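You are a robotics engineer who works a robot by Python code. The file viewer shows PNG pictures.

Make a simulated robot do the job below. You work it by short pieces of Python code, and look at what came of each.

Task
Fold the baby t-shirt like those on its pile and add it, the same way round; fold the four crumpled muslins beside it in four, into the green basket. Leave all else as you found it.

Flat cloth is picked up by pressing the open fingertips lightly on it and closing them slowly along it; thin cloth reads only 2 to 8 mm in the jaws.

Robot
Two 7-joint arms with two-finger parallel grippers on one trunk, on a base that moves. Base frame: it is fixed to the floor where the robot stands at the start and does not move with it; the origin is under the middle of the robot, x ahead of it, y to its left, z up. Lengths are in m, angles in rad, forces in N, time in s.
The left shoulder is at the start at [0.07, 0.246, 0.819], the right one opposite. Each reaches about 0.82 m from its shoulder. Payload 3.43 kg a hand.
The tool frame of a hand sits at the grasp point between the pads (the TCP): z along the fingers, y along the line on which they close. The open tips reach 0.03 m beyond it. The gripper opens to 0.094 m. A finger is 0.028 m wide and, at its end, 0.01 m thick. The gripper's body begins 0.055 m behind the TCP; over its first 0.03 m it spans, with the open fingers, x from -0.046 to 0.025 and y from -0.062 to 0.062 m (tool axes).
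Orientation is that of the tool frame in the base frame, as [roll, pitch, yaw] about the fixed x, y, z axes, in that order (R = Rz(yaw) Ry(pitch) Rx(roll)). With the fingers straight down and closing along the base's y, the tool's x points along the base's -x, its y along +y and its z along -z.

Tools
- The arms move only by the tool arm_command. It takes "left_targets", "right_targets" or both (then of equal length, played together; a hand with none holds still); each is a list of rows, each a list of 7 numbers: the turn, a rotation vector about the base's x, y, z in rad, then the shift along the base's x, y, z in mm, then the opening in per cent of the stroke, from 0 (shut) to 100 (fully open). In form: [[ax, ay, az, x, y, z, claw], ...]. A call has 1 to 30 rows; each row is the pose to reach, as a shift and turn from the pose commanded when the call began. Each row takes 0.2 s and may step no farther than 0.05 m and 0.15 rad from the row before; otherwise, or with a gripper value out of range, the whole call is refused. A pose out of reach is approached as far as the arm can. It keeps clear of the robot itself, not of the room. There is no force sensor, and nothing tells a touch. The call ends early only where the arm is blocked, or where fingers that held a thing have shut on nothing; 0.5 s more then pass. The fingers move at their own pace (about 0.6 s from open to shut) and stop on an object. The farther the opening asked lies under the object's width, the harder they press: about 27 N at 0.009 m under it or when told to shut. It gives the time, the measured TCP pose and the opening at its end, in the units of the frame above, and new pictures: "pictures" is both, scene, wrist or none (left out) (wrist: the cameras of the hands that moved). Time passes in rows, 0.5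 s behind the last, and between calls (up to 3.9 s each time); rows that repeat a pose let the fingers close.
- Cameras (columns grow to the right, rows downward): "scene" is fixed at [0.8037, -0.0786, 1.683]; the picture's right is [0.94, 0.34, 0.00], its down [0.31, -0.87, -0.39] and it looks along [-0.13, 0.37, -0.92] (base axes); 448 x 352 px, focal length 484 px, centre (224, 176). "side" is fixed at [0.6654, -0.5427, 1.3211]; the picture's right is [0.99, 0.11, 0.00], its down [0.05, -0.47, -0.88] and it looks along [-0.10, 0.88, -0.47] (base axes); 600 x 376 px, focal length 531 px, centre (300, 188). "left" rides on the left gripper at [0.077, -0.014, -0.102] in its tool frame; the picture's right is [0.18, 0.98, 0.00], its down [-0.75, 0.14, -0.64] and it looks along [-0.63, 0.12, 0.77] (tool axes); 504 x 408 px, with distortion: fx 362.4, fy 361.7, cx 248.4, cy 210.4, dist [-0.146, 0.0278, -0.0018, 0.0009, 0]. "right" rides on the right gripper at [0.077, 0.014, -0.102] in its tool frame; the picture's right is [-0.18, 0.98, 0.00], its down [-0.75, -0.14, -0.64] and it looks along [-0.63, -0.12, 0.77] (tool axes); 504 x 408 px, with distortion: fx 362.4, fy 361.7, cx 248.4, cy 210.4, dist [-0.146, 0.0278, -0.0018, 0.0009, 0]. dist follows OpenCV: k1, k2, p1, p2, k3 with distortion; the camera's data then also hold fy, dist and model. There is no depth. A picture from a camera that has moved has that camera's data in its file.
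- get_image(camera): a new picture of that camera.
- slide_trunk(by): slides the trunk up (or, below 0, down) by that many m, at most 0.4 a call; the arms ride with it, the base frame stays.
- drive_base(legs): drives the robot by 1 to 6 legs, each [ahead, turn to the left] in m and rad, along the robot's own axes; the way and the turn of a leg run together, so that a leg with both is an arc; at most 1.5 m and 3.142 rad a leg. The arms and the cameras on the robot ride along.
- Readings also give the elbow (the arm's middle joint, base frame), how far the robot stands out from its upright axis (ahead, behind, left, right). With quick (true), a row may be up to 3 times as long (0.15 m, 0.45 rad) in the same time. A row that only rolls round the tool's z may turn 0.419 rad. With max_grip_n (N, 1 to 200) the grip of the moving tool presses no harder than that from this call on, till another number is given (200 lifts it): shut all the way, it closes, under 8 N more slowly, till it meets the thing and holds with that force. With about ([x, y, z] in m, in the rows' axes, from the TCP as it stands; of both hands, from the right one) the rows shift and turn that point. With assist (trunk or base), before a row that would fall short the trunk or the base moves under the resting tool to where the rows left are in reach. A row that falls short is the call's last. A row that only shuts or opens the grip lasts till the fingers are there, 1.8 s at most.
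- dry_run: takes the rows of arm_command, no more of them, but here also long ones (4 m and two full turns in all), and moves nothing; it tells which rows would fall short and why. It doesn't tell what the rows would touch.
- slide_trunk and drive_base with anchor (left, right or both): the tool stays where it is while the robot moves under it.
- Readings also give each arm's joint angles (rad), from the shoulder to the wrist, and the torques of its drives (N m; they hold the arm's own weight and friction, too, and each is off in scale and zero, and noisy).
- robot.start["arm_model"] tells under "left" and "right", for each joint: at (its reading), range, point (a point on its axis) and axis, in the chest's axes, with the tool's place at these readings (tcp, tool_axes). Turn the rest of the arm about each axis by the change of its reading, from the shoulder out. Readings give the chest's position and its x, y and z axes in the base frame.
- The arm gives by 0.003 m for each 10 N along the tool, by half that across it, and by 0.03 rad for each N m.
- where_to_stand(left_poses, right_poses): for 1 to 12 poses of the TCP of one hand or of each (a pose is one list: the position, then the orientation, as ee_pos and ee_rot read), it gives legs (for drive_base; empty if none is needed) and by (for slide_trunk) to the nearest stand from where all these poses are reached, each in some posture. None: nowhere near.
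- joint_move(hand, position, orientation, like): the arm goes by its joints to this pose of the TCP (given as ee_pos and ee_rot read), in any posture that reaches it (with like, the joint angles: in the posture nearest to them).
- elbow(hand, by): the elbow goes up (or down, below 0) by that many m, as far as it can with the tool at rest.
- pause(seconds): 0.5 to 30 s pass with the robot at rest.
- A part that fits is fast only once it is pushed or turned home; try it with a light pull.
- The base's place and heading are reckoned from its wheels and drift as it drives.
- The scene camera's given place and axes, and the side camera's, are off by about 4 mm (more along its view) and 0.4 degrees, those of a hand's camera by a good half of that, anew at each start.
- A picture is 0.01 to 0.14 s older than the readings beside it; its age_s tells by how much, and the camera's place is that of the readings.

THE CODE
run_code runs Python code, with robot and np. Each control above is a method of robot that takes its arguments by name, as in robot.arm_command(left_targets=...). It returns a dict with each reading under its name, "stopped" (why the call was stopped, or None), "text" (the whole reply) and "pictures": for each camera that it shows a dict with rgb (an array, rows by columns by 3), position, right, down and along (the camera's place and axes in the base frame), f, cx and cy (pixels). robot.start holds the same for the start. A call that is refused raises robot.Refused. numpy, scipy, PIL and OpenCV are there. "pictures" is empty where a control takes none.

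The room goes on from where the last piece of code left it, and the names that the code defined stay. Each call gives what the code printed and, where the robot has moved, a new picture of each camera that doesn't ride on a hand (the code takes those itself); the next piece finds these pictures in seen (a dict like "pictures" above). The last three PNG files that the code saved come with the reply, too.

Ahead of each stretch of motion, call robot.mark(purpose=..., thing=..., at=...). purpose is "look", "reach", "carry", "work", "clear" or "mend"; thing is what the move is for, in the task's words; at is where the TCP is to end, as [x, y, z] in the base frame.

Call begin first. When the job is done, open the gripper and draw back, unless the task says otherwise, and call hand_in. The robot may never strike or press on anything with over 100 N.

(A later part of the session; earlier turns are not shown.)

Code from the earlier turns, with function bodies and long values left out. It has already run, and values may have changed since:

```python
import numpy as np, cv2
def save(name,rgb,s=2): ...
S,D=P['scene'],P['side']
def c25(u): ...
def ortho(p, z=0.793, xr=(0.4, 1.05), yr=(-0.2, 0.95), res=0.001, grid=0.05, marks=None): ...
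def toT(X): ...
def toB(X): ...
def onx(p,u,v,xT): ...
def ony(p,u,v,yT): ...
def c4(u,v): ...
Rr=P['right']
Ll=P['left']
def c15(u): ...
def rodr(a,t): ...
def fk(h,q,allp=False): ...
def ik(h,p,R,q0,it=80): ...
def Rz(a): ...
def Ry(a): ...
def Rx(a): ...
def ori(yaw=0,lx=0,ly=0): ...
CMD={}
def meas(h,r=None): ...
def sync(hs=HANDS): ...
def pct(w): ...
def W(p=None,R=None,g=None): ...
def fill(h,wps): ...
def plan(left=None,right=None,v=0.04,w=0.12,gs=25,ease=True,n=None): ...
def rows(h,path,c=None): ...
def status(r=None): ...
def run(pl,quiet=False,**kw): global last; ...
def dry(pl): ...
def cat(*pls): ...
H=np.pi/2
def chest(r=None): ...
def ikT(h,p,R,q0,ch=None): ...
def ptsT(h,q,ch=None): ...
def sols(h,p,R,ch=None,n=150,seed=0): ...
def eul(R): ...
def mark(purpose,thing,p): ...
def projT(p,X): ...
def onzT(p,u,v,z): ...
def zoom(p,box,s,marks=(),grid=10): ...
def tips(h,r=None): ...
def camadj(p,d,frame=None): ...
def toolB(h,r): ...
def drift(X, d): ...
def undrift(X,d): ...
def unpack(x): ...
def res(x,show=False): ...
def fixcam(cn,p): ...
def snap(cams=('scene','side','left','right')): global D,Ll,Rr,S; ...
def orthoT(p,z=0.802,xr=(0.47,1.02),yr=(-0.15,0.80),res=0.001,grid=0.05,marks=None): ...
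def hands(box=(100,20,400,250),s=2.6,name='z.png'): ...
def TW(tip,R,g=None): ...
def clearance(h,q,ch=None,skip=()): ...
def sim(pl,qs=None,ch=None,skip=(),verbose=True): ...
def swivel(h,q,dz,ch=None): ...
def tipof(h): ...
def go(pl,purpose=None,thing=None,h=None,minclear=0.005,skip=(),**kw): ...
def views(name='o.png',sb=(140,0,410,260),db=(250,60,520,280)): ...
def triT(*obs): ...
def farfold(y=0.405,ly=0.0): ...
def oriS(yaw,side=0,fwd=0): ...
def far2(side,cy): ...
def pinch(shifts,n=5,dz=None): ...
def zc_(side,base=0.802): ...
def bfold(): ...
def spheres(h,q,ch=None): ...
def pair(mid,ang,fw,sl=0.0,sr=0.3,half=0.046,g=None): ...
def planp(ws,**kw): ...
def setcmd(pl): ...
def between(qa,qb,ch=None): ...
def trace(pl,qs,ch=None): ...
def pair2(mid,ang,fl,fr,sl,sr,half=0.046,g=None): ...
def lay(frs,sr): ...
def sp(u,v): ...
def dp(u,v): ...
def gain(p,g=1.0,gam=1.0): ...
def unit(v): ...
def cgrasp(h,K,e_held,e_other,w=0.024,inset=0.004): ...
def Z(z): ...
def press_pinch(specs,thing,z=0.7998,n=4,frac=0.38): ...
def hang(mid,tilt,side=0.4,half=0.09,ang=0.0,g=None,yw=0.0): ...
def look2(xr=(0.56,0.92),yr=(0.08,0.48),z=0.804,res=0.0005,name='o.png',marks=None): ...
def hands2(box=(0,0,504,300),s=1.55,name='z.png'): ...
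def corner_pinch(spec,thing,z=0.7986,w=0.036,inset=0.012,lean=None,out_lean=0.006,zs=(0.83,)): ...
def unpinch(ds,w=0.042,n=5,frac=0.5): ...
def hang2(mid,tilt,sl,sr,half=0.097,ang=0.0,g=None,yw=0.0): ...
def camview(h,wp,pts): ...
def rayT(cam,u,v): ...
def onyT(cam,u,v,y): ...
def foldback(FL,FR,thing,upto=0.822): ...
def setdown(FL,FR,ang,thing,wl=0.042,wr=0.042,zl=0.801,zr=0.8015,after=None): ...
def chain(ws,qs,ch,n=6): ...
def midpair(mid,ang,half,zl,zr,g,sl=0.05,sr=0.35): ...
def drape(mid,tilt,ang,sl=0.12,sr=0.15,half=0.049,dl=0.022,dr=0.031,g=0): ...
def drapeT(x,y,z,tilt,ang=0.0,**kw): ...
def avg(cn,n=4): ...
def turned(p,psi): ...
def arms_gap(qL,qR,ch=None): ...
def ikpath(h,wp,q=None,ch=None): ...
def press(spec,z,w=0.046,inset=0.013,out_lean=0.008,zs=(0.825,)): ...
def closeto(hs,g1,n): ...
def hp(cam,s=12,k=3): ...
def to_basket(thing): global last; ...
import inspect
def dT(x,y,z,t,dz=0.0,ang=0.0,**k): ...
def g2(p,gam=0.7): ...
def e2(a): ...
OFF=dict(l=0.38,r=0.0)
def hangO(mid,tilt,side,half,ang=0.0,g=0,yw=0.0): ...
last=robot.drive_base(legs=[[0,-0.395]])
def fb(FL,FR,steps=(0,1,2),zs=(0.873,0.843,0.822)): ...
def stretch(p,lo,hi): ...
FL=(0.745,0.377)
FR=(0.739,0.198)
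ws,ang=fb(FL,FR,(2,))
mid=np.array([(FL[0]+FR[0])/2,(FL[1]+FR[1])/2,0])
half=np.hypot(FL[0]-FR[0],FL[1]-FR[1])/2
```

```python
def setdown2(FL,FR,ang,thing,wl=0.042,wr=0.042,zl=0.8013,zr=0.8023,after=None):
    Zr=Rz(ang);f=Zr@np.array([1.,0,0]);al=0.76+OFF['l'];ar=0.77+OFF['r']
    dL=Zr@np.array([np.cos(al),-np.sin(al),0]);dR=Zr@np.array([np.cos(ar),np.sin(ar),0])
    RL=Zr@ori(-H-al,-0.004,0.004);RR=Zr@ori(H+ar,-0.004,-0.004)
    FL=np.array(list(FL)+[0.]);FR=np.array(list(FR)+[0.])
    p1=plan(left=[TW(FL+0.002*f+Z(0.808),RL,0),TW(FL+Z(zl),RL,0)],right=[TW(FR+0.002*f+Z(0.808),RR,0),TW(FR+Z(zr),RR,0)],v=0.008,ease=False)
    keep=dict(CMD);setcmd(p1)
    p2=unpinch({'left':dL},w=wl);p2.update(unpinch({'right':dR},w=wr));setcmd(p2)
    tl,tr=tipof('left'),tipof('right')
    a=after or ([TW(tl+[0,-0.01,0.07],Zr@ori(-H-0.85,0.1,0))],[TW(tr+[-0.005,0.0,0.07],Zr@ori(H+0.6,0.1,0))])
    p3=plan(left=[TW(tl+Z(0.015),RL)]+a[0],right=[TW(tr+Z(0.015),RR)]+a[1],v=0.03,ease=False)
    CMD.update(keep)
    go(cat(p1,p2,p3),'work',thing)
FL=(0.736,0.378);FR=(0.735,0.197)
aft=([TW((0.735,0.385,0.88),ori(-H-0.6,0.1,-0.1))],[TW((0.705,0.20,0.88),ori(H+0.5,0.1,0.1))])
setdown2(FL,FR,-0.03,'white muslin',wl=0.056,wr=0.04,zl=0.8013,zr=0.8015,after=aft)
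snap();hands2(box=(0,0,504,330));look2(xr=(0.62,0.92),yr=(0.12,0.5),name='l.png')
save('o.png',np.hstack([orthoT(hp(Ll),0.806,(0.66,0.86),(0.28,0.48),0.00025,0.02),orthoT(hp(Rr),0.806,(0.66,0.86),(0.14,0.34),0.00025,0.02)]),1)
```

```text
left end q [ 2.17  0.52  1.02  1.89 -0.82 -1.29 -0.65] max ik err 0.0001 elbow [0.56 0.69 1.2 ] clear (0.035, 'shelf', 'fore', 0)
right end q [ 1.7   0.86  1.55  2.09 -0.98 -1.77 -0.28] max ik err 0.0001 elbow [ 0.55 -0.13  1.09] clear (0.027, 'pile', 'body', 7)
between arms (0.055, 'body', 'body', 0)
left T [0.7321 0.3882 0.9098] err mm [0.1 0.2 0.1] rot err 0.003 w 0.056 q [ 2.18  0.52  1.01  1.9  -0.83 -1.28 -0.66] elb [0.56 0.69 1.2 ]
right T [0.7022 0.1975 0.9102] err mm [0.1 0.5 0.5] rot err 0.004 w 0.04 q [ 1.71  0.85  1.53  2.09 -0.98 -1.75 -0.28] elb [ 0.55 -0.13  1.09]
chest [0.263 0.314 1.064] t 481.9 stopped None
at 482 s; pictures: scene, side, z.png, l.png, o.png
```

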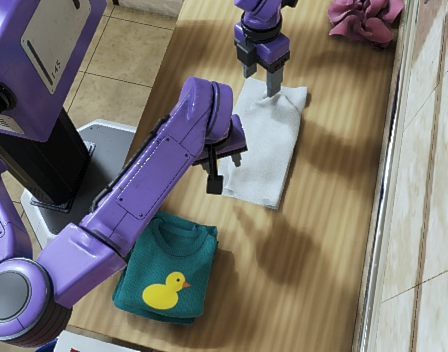

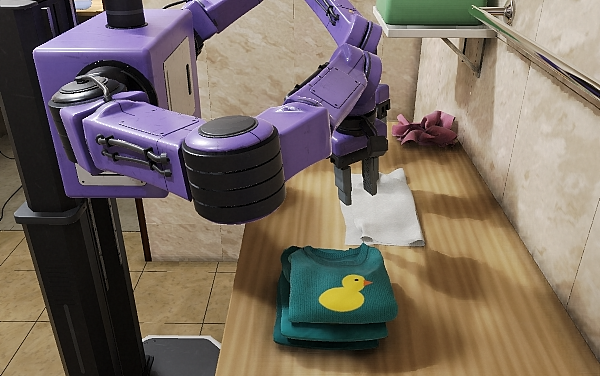

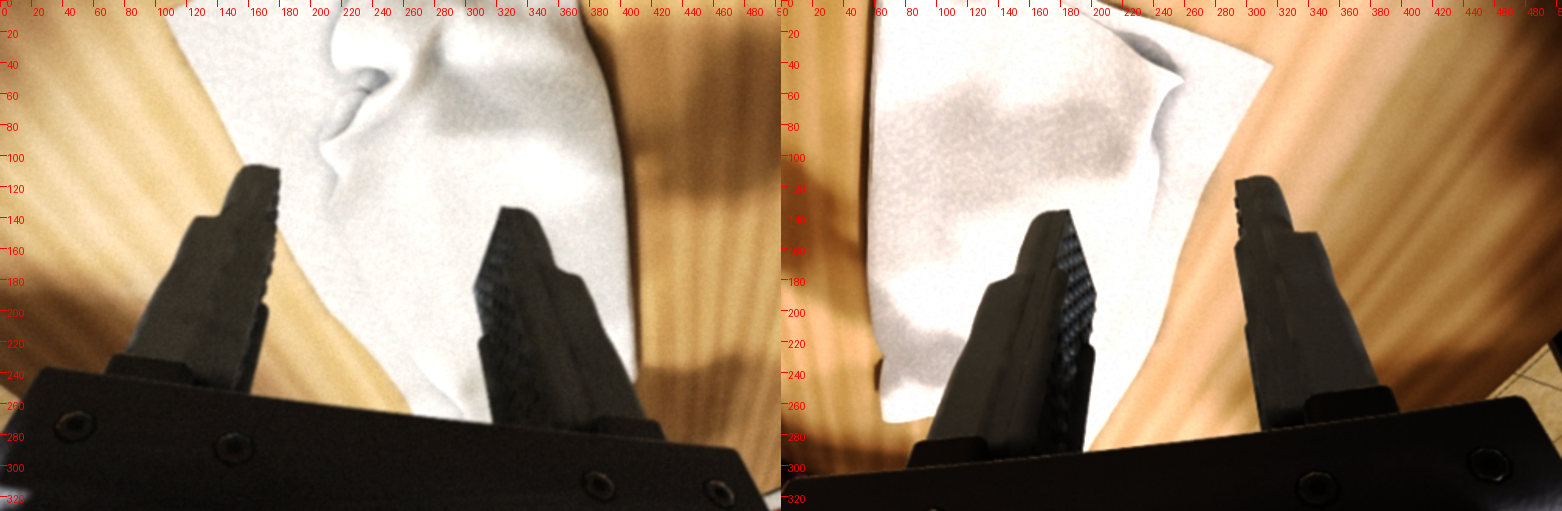

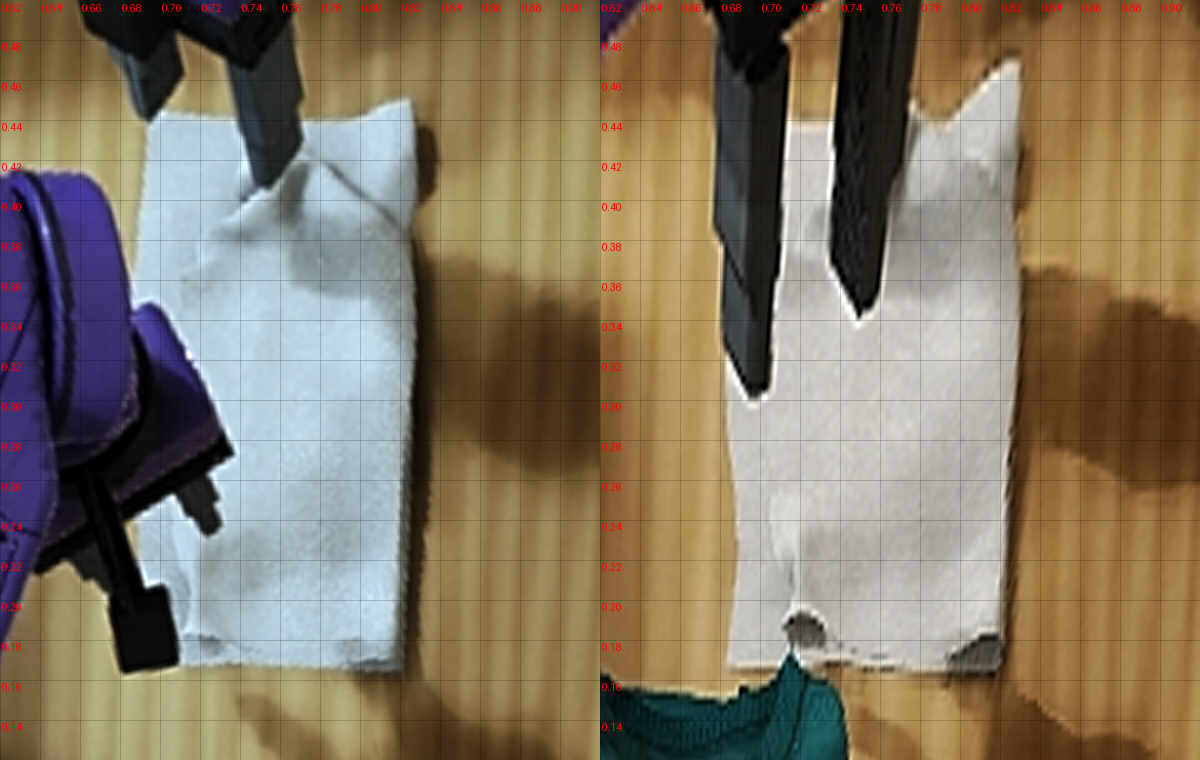

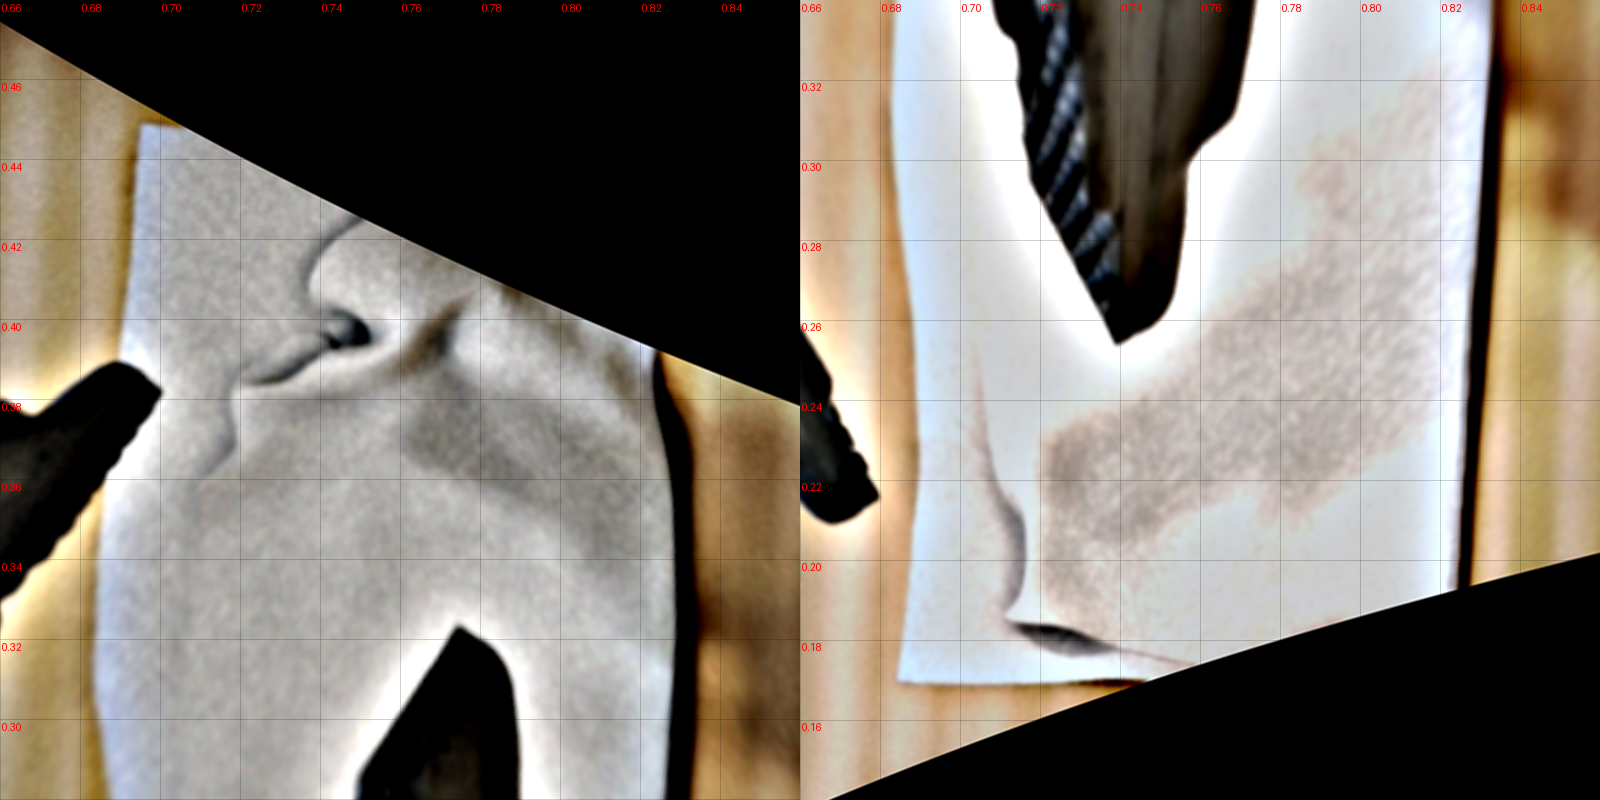

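```python
save('z.png',np.hstack([zoom(stretch(Ll,150,255),(180,0,320,150),6,grid=10),zoom(stretch(Rr,170,255),(180,0,320,150),6,grid=10)]),1)
save('o.png',np.hstack([zoom(stretch(S,90,230),(235,70,315,130),11,grid=10),zoom(stretch(D,120,240),(335,160,415,220),11,grid=10)]),1)
```

```text
at 482 s; pictures: z.png, o.png
```

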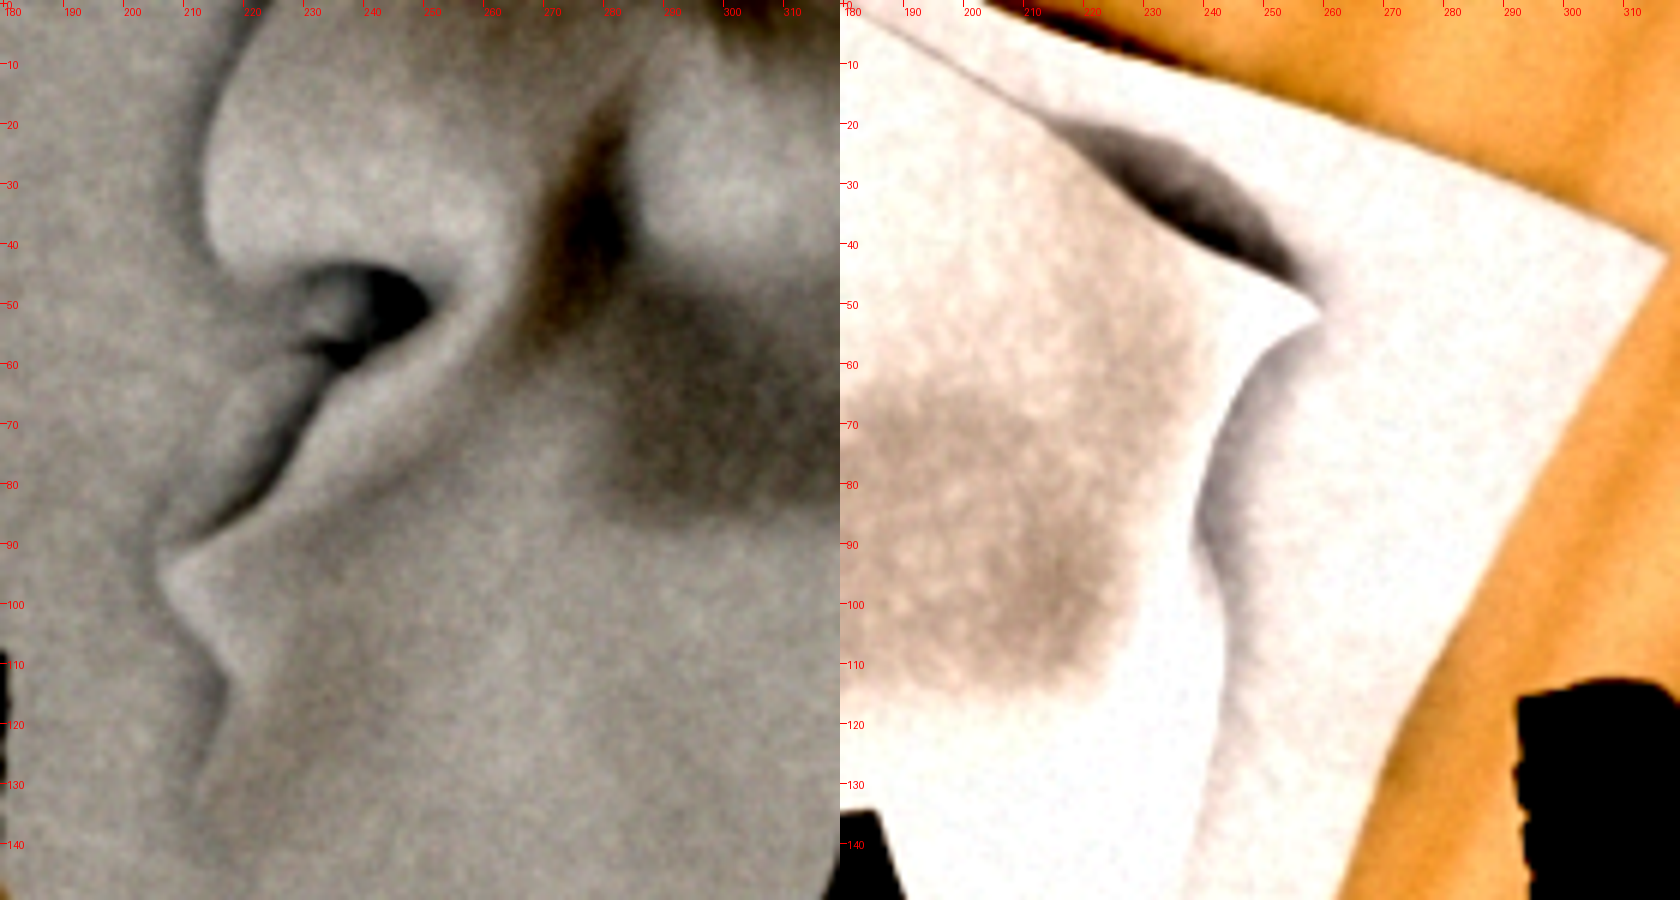

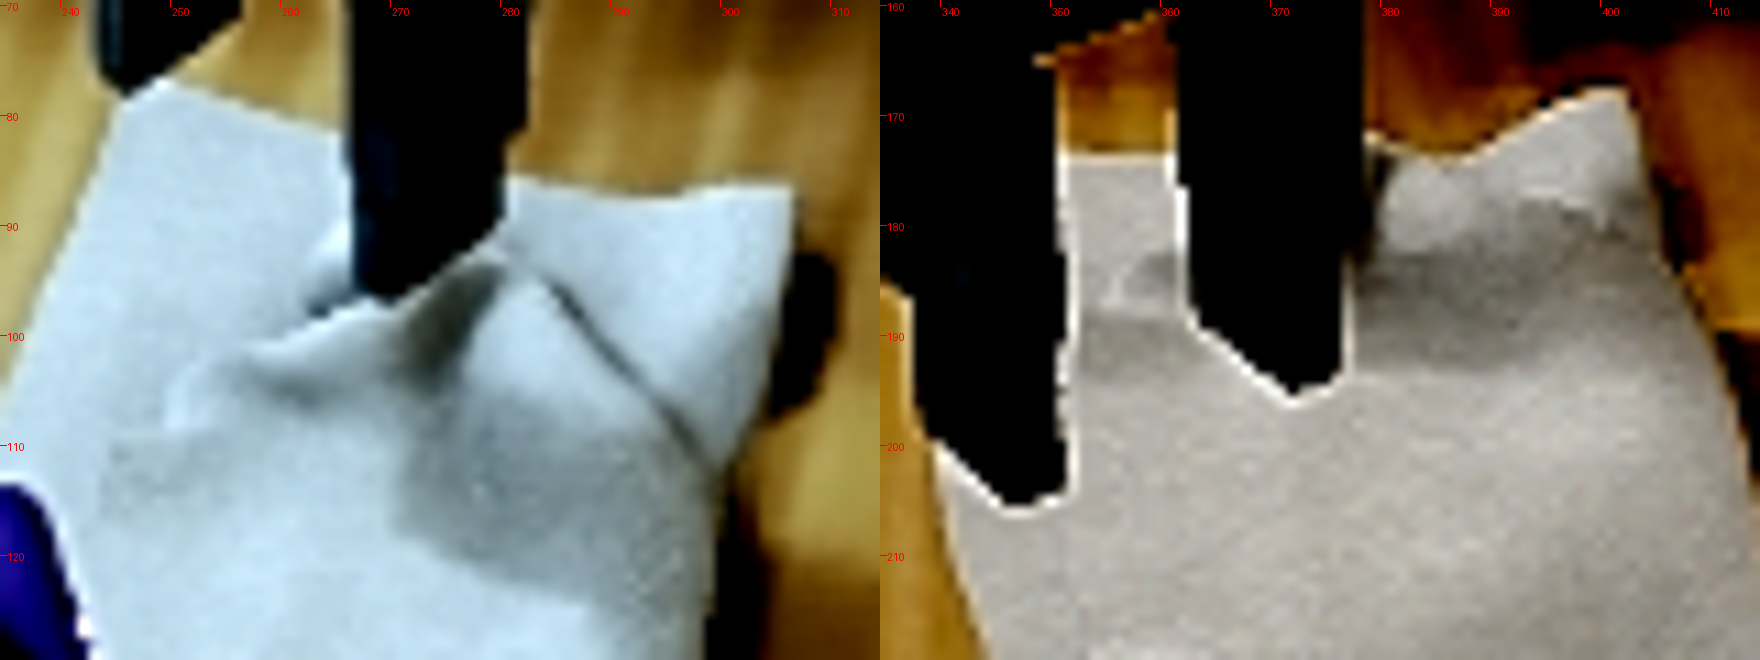

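```python
def stroke(h,outer,d,w0,w1,z,lean=0.03,n=7,zs=(0.83,)):
    d=unit([d[0],d[1],0]);yaw=(-H if h=='left' else H)+np.arctan2(d[1],d[0]);pp=np.array([-d[1],d[0]])*(1 if h=='left' else -1)
    R=ori(yaw,*(lean*pp));c=np.array([outer[0],outer[1],0])+d*(w0/2+0.005);g0=w0/0.00094
    p1=plan(**{h:[TW(c+Z(zz),R,g0) for zz in zs]+[TW(c+Z(0.809),R,g0)]},v=0.025)
    keep=dict(CMD);setcmd(p1)
    p2=plan(**{h:[TW(c+Z(z),R,g0)]},v=0.005,ease=False);setcmd(p2)
    p3={h:[TW(c-d*(w1-w0)/2*i/n+Z(z),R,(w0+(w1-w0)*i/n)/0.00094) for i in range(1,n+1)]}
    CMD.update(keep)
    return cat(p1,p2),p3,R
pa,pb,Rs=stroke('left',(0.752,0.411),(0.7,-0.71),0.034,0.088,0.8014,lean=0.04)
print(Rs[:,2]);sim(cat(pa,pb));print(pb['left'][0],pb['left'][-1][0])
```

```text
[ 0.02847656  0.02807548 -0.99920011]
left end q [ 2.01  0.45  0.95  1.78 -0.91 -1.32 -0.86] max ik err 0.0 elbow [0.58 0.67 1.16] clear (0.021, 'shelf', 'fore', 2)
(array([0.76388333, 0.39723814, 0.831376  ]), array([[ 7.11534207e-01,  7.02074183e-01,  2.84765574e-02],
       [ 7.01512598e-01, -7.12103814e-01,  2.80754791e-02],
       [ 3.99893342e-02,  2.73340928e-18, -9.99200107e-01]]), 44.37689969604864) [0.74763533 0.41371825 0.831376  ]
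at 482 s; pictures: none, as the robot has not moved
```

```python
go(pa,'mend','white muslin',h='left')
snap()
save('z.png',np.hstack([zoom(stretch(Ll,80,255),(100,0,400,260),3,grid=20),zoom(stretch(S,40,230),(235,60,325,138),10,grid=10)]),1)
```

```text
left end q [ 1.97  0.37  0.97  1.66 -0.87 -1.34 -0.89] max ik err 0.0 elbow [0.59 0.65 1.16] clear (0.021, 'shelf', 'fore', 2)
left T [0.7668 0.395  0.8323] err mm [0.2 0.5 0.9] rot err 0.004 w 0.0342 q [ 1.96  0.38  0.98  1.66 -0.89 -1.35 -0.88] elb [0.59 0.65 1.16]
right T [0.7023 0.1975 0.9101] err mm [0.2 0.5 0.4] rot err 0.003 w 0.04 q [ 1.67  0.85  1.56  2.09 -0.99 -1.78 -0.28] elb [ 0.55 -0.13  1.09]
chest [0.263 0.314 1.067] t 483.5 stopped None
at 483 s; pictures: scene, side, z.png
```

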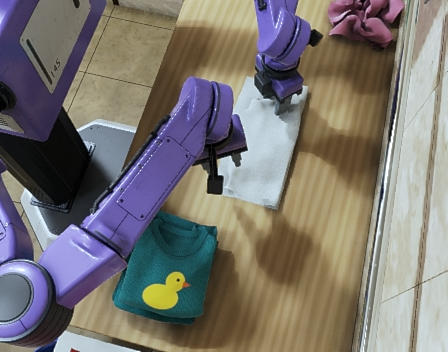

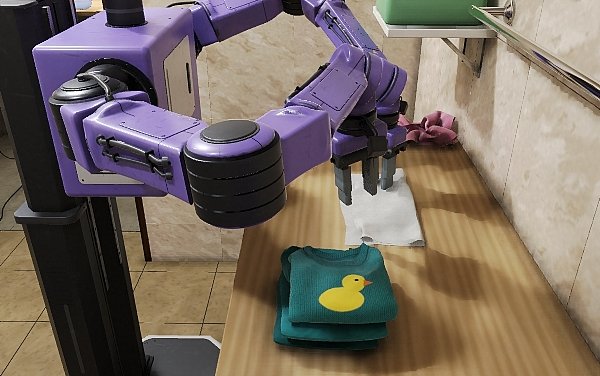

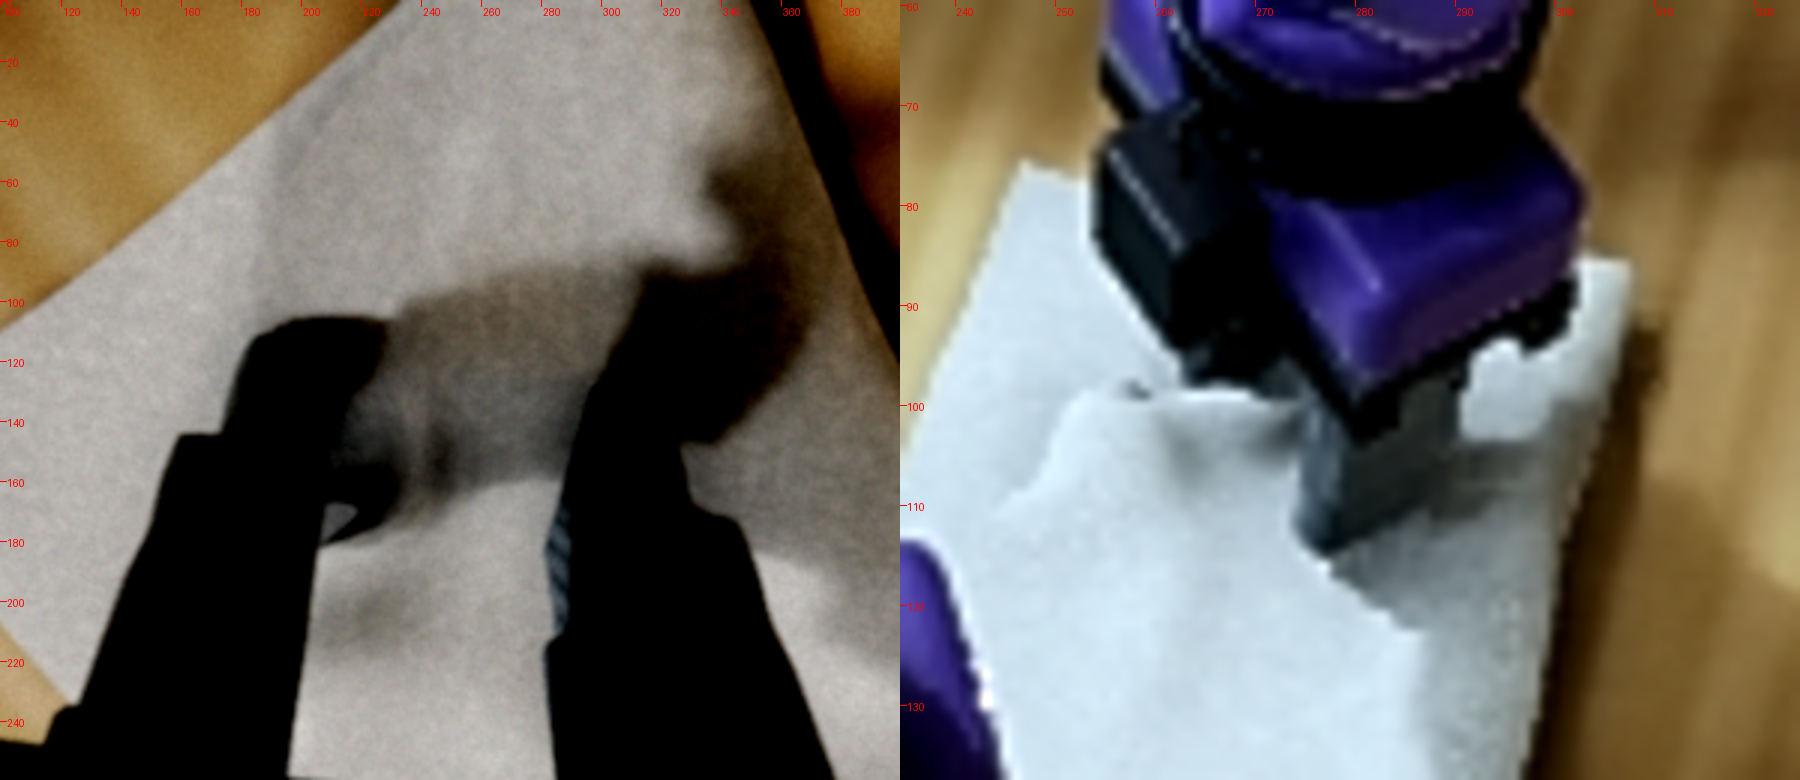

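```python
keep=dict(CMD);setcmd(pb);tl=tipof('left')
pc=plan(left=[TW(tl+Z(0.014),Rs),TW((0.735,0.41,0.875),ori(-H-0.45,0.08,-0.05),60)],v=0.03,ease=False);CMD.update(keep)
go(cat(pb,pc),'mend','white muslin',h='left')
snap();look2(xr=(0.62,0.92),yr=(0.12,0.5),name='l.png')
save('z.png',np.hstack([zoom(stretch(Ll,120,255),(60,0,400,260),3,grid=20),zoom(stretch(S,40,230),(235,60,325,138),10,grid=10)]),1)
save('o.png',np.hstack([orthoT(hp(Ll),0.806,(0.66,0.86),(0.28,0.48),0.00025,0.02),orthoT(hp(Rr),0.806,(0.66,0.86),(0.14,0.34),0.00025,0.02)]),1)
```

```text
left end q [ 2.2   0.54  0.96  1.9  -0.81 -1.31 -0.53] max ik err 0.0 elbow [0.55 0.69 1.21] clear (0.023, 'shelf', 'fore', 0)
left T [0.7319 0.4117 0.905 ] err mm [-0.7  0.2  0.1] rot err 0.005 w 0.056 q [ 2.21  0.54  0.96  1.91 -0.8  -1.3  -0.53] elb [0.55 0.69 1.21]
right T [0.7021 0.1976 0.9102] err mm [0.1 0.6 0.5] rot err 0.004 w 0.04 q [ 1.67  0.85  1.57  2.09 -0.99 -1.78 -0.27] elb [ 0.55 -0.13  1.09]
chest [0.263 0.314 1.065] t 486.2 stopped None
at 486 s; pictures: scene, side, l.png, z.png, o.png
```

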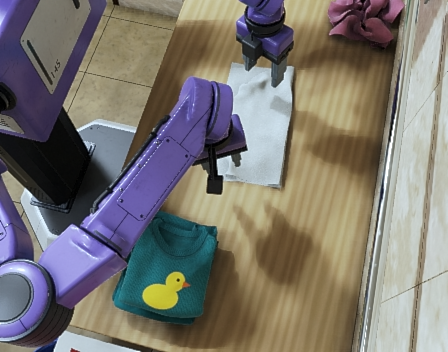

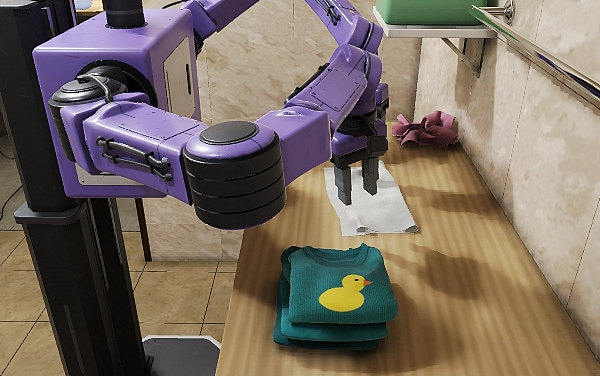

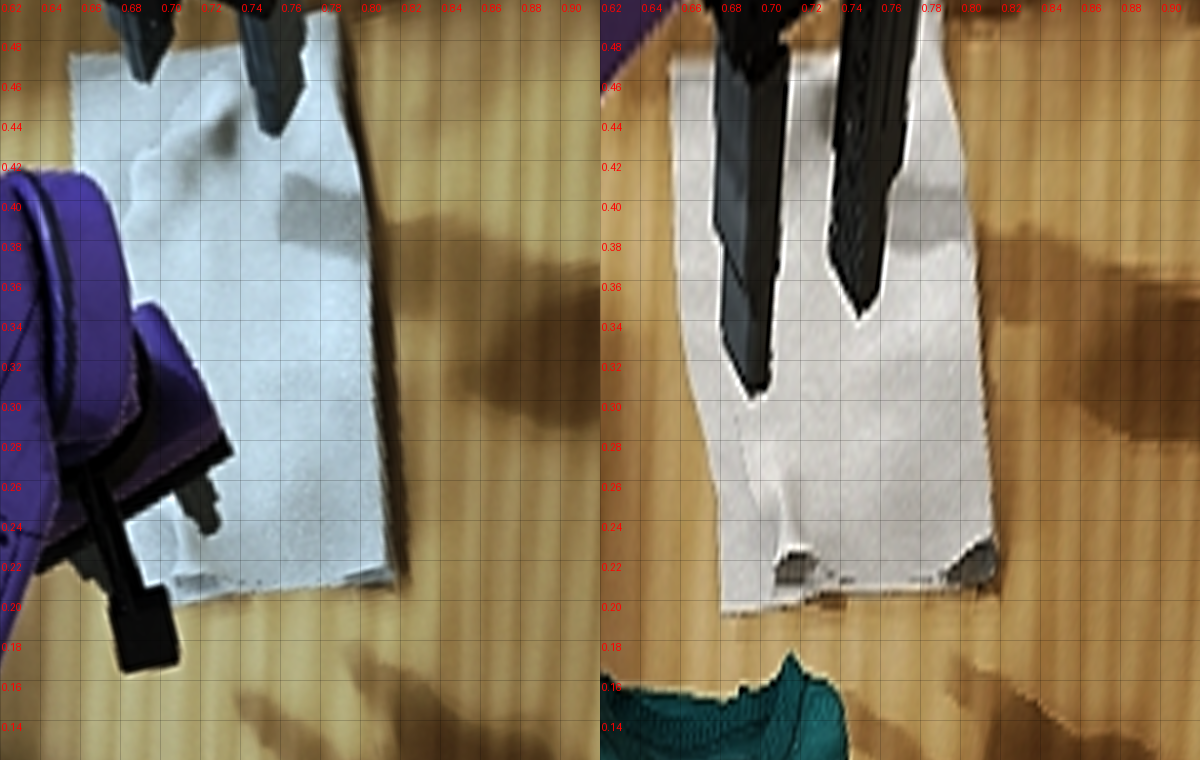

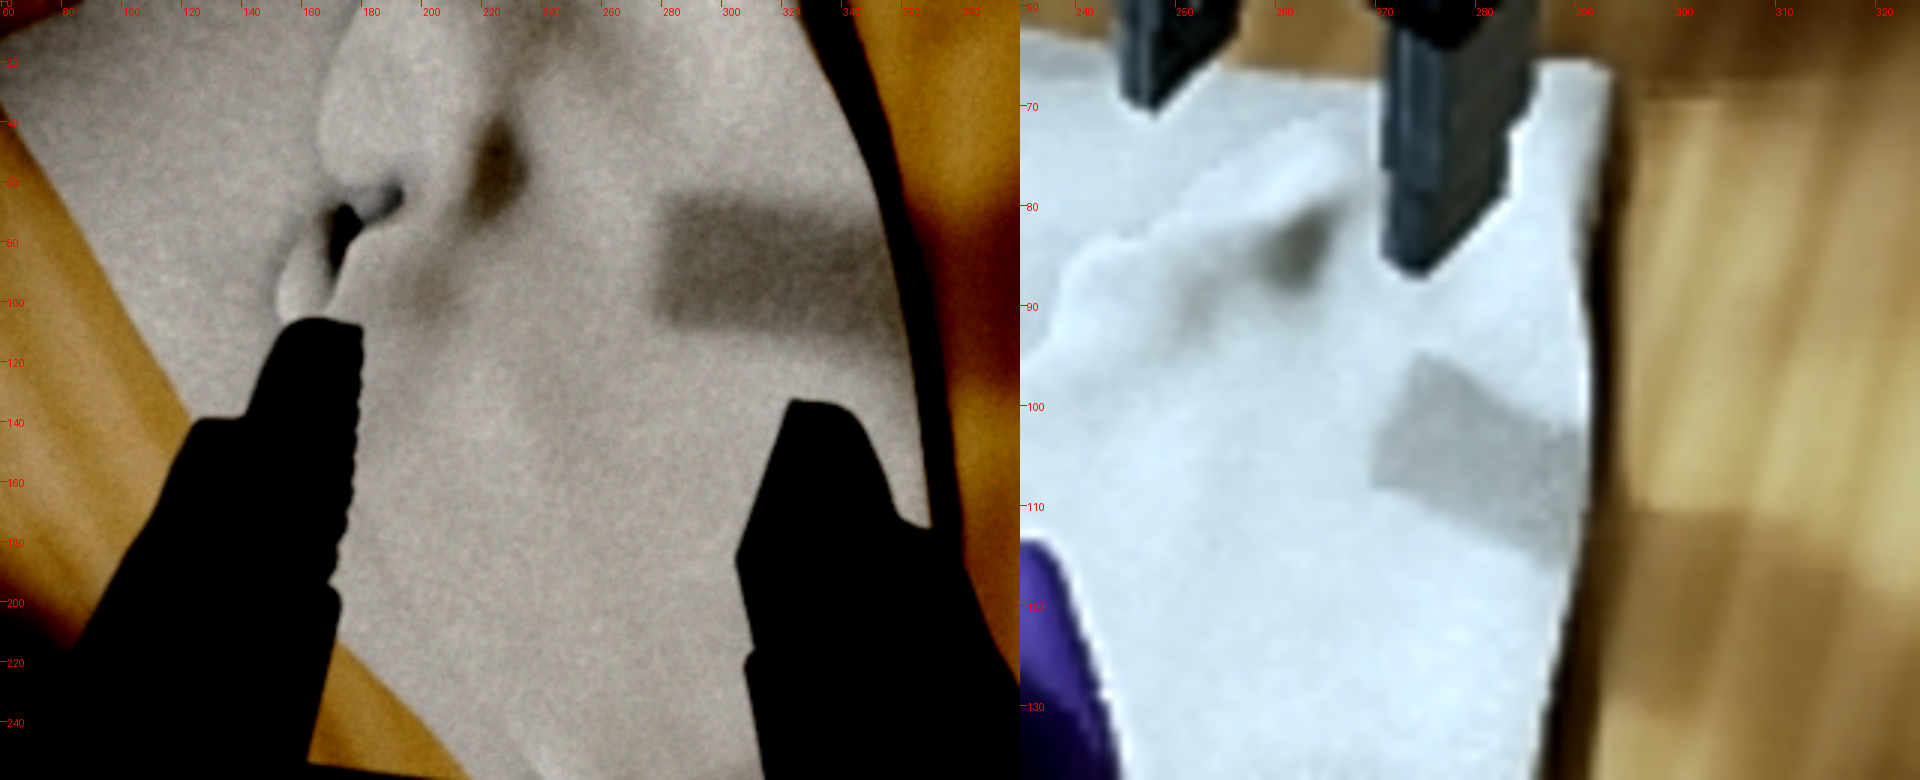

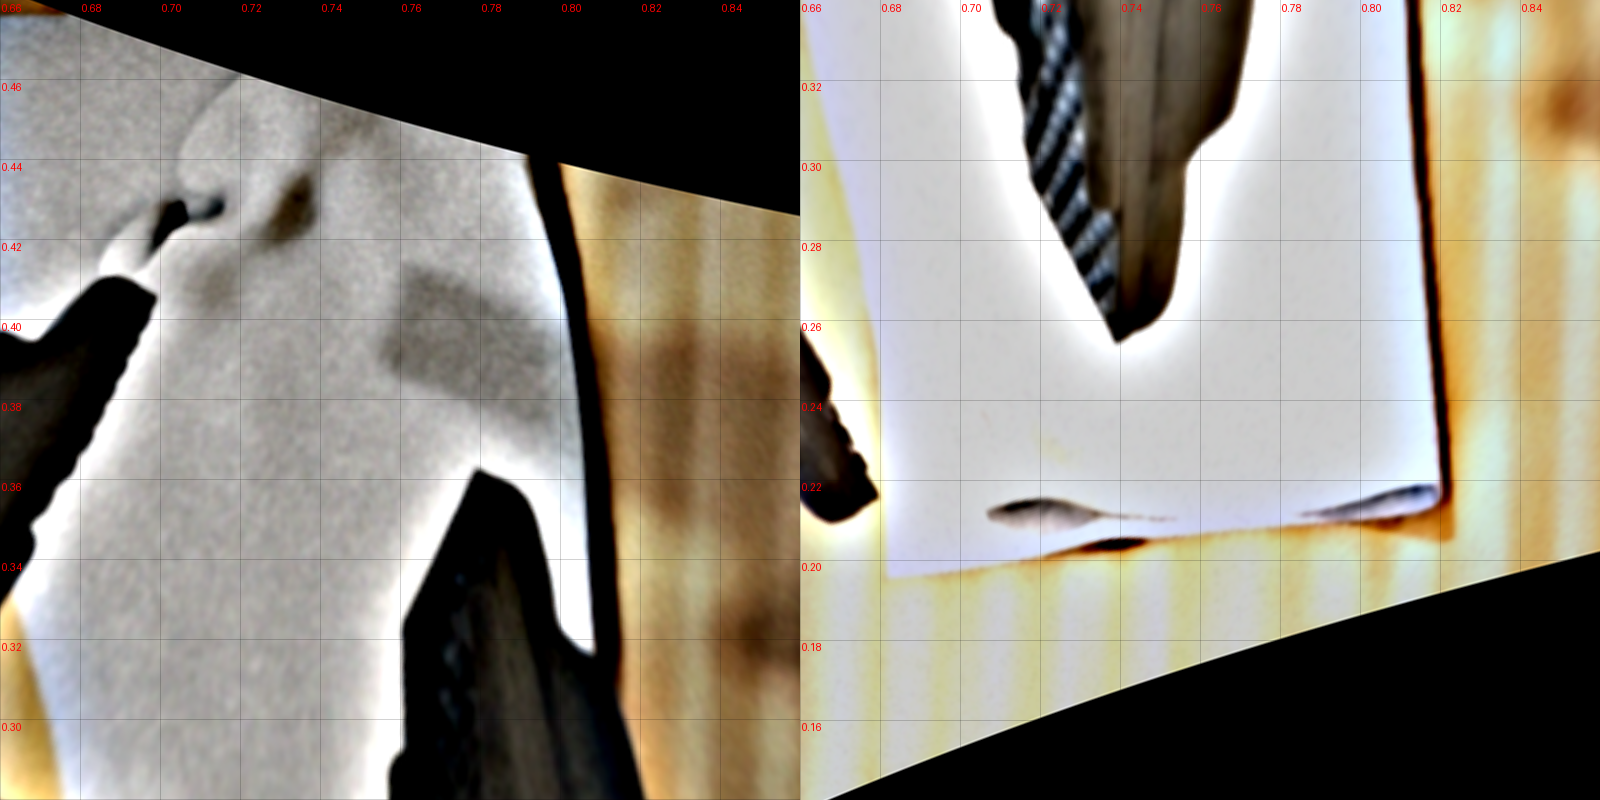

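```python
ims=[robot.get_image(camera='left')['pictures']['left']['rgb'].astype(float) for _ in range(6)]
La=dict(Ll);La['rgb']=np.mean(ims,0)
save('z.png',zoom(stretch(La,130,235),(130,0,260,125),8,grid=10),1)
ims=[robot.get_image(camera='scene')['pictures']['scene']['rgb'].astype(float) for _ in range(8)]
Sa=dict(S);Sa['rgb']=np.mean(ims,0)
save('o.png',zoom(stretch(Sa,150,225),(222,55,292,115),15,grid=10),1)
print(last['time_s'])
```

```text
486.2
at 486 s; pictures: z.png, o.png
```

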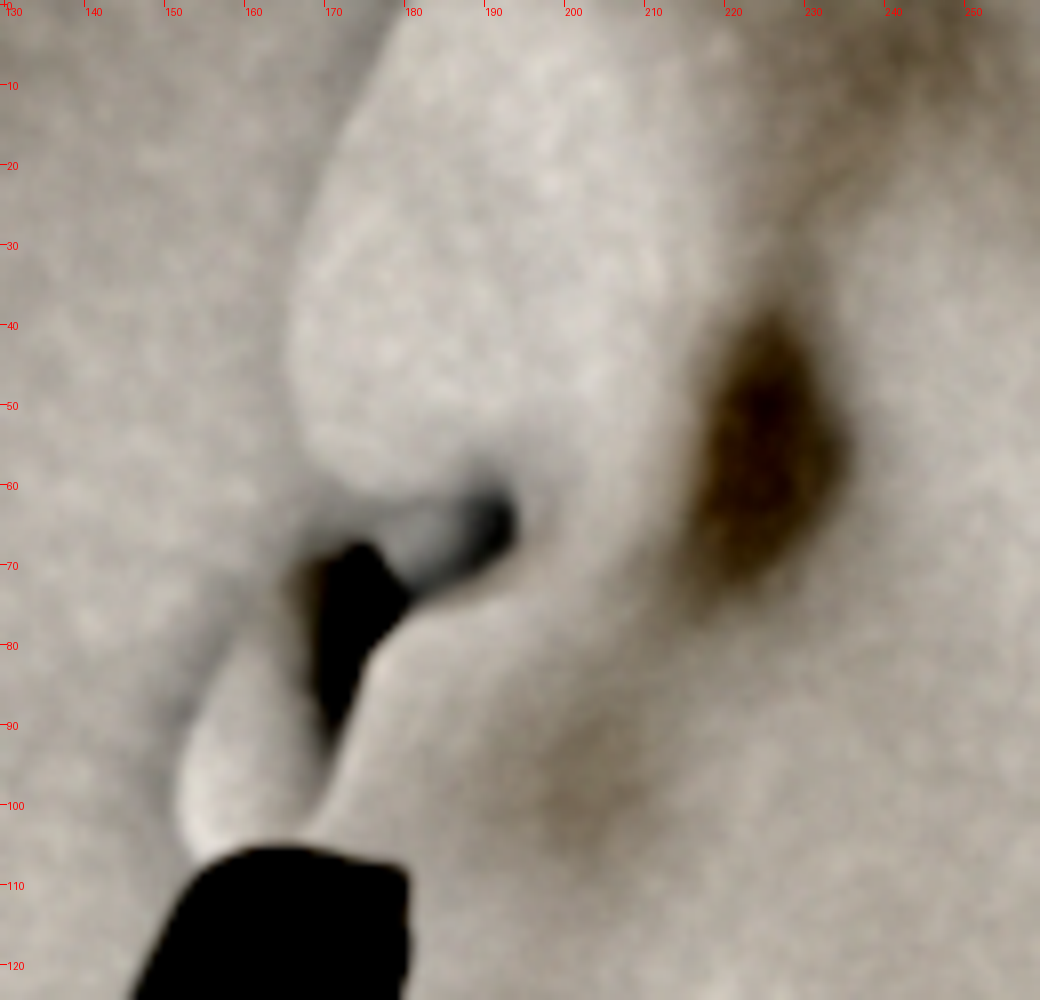

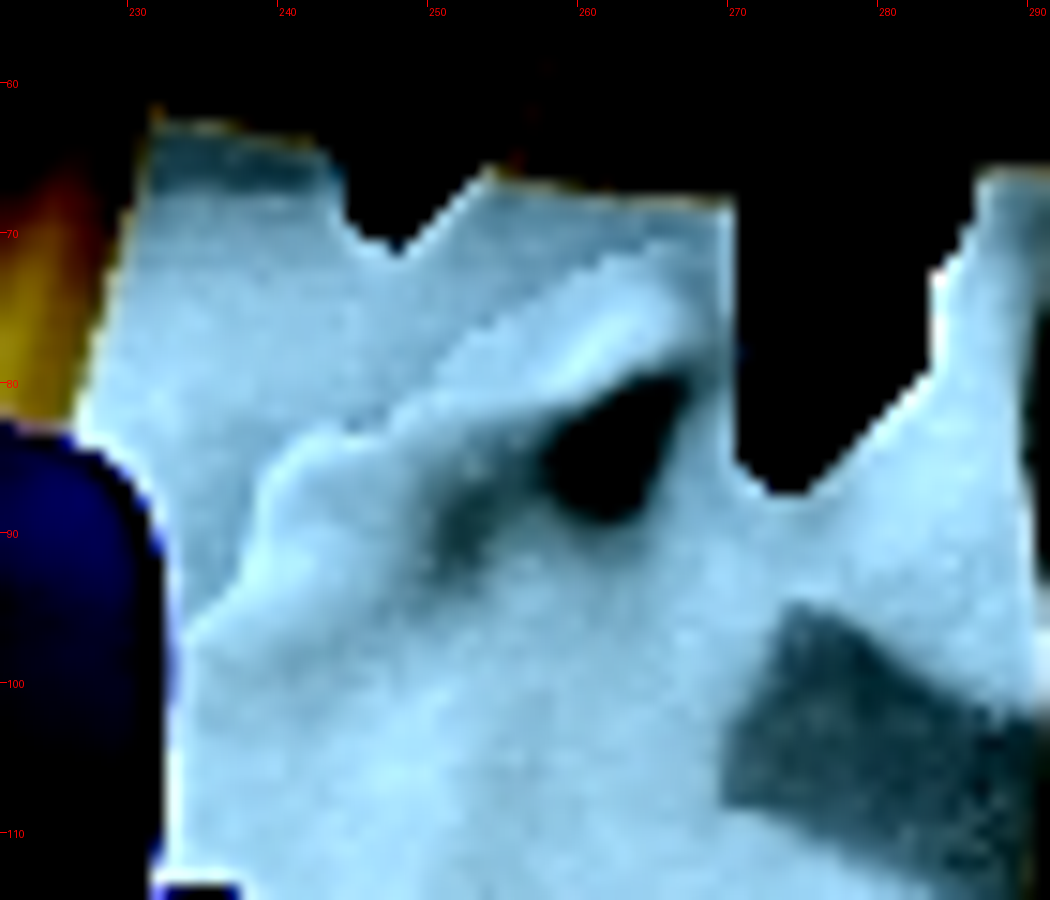

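```python
def avg(cn,n=6):
    ps=[robot.get_image(camera=cn)['pictures'][cn] for _ in range(n)]
    p=dict(fixcam(cn,ps[0]));p['rgb']=np.mean([q['rgb'].astype(float) for q in ps],0).astype(np.uint8);return p
Da,Sa,Ra,La=avg('side',8),avg('scene',8),avg('right',6),avg('left',6)
save('o.png',np.hstack([orthoT(stretch(Da,170,225),0.803,(0.64,0.76),(0.18,0.36),0.0002,0.01),orthoT(stretch(Ra,215,255),0.803,(0.64,0.76),(0.18,0.36),0.0002,0.01),orthoT(stretch(La,170,225),0.803,(0.64,0.76),(0.18,0.36),0.0002,0.01)]),1)
save('z.png',np.hstack([orthoT(stretch(Sa,120,225),0.802,(0.63,0.77),(0.36,0.5),0.0002,0.01),orthoT(stretch(La,120,225),0.802,(0.63,0.77),(0.36,0.5),0.0002,0.01)]),1)
```

```text
at 486 s; pictures: o.png, z.png
```

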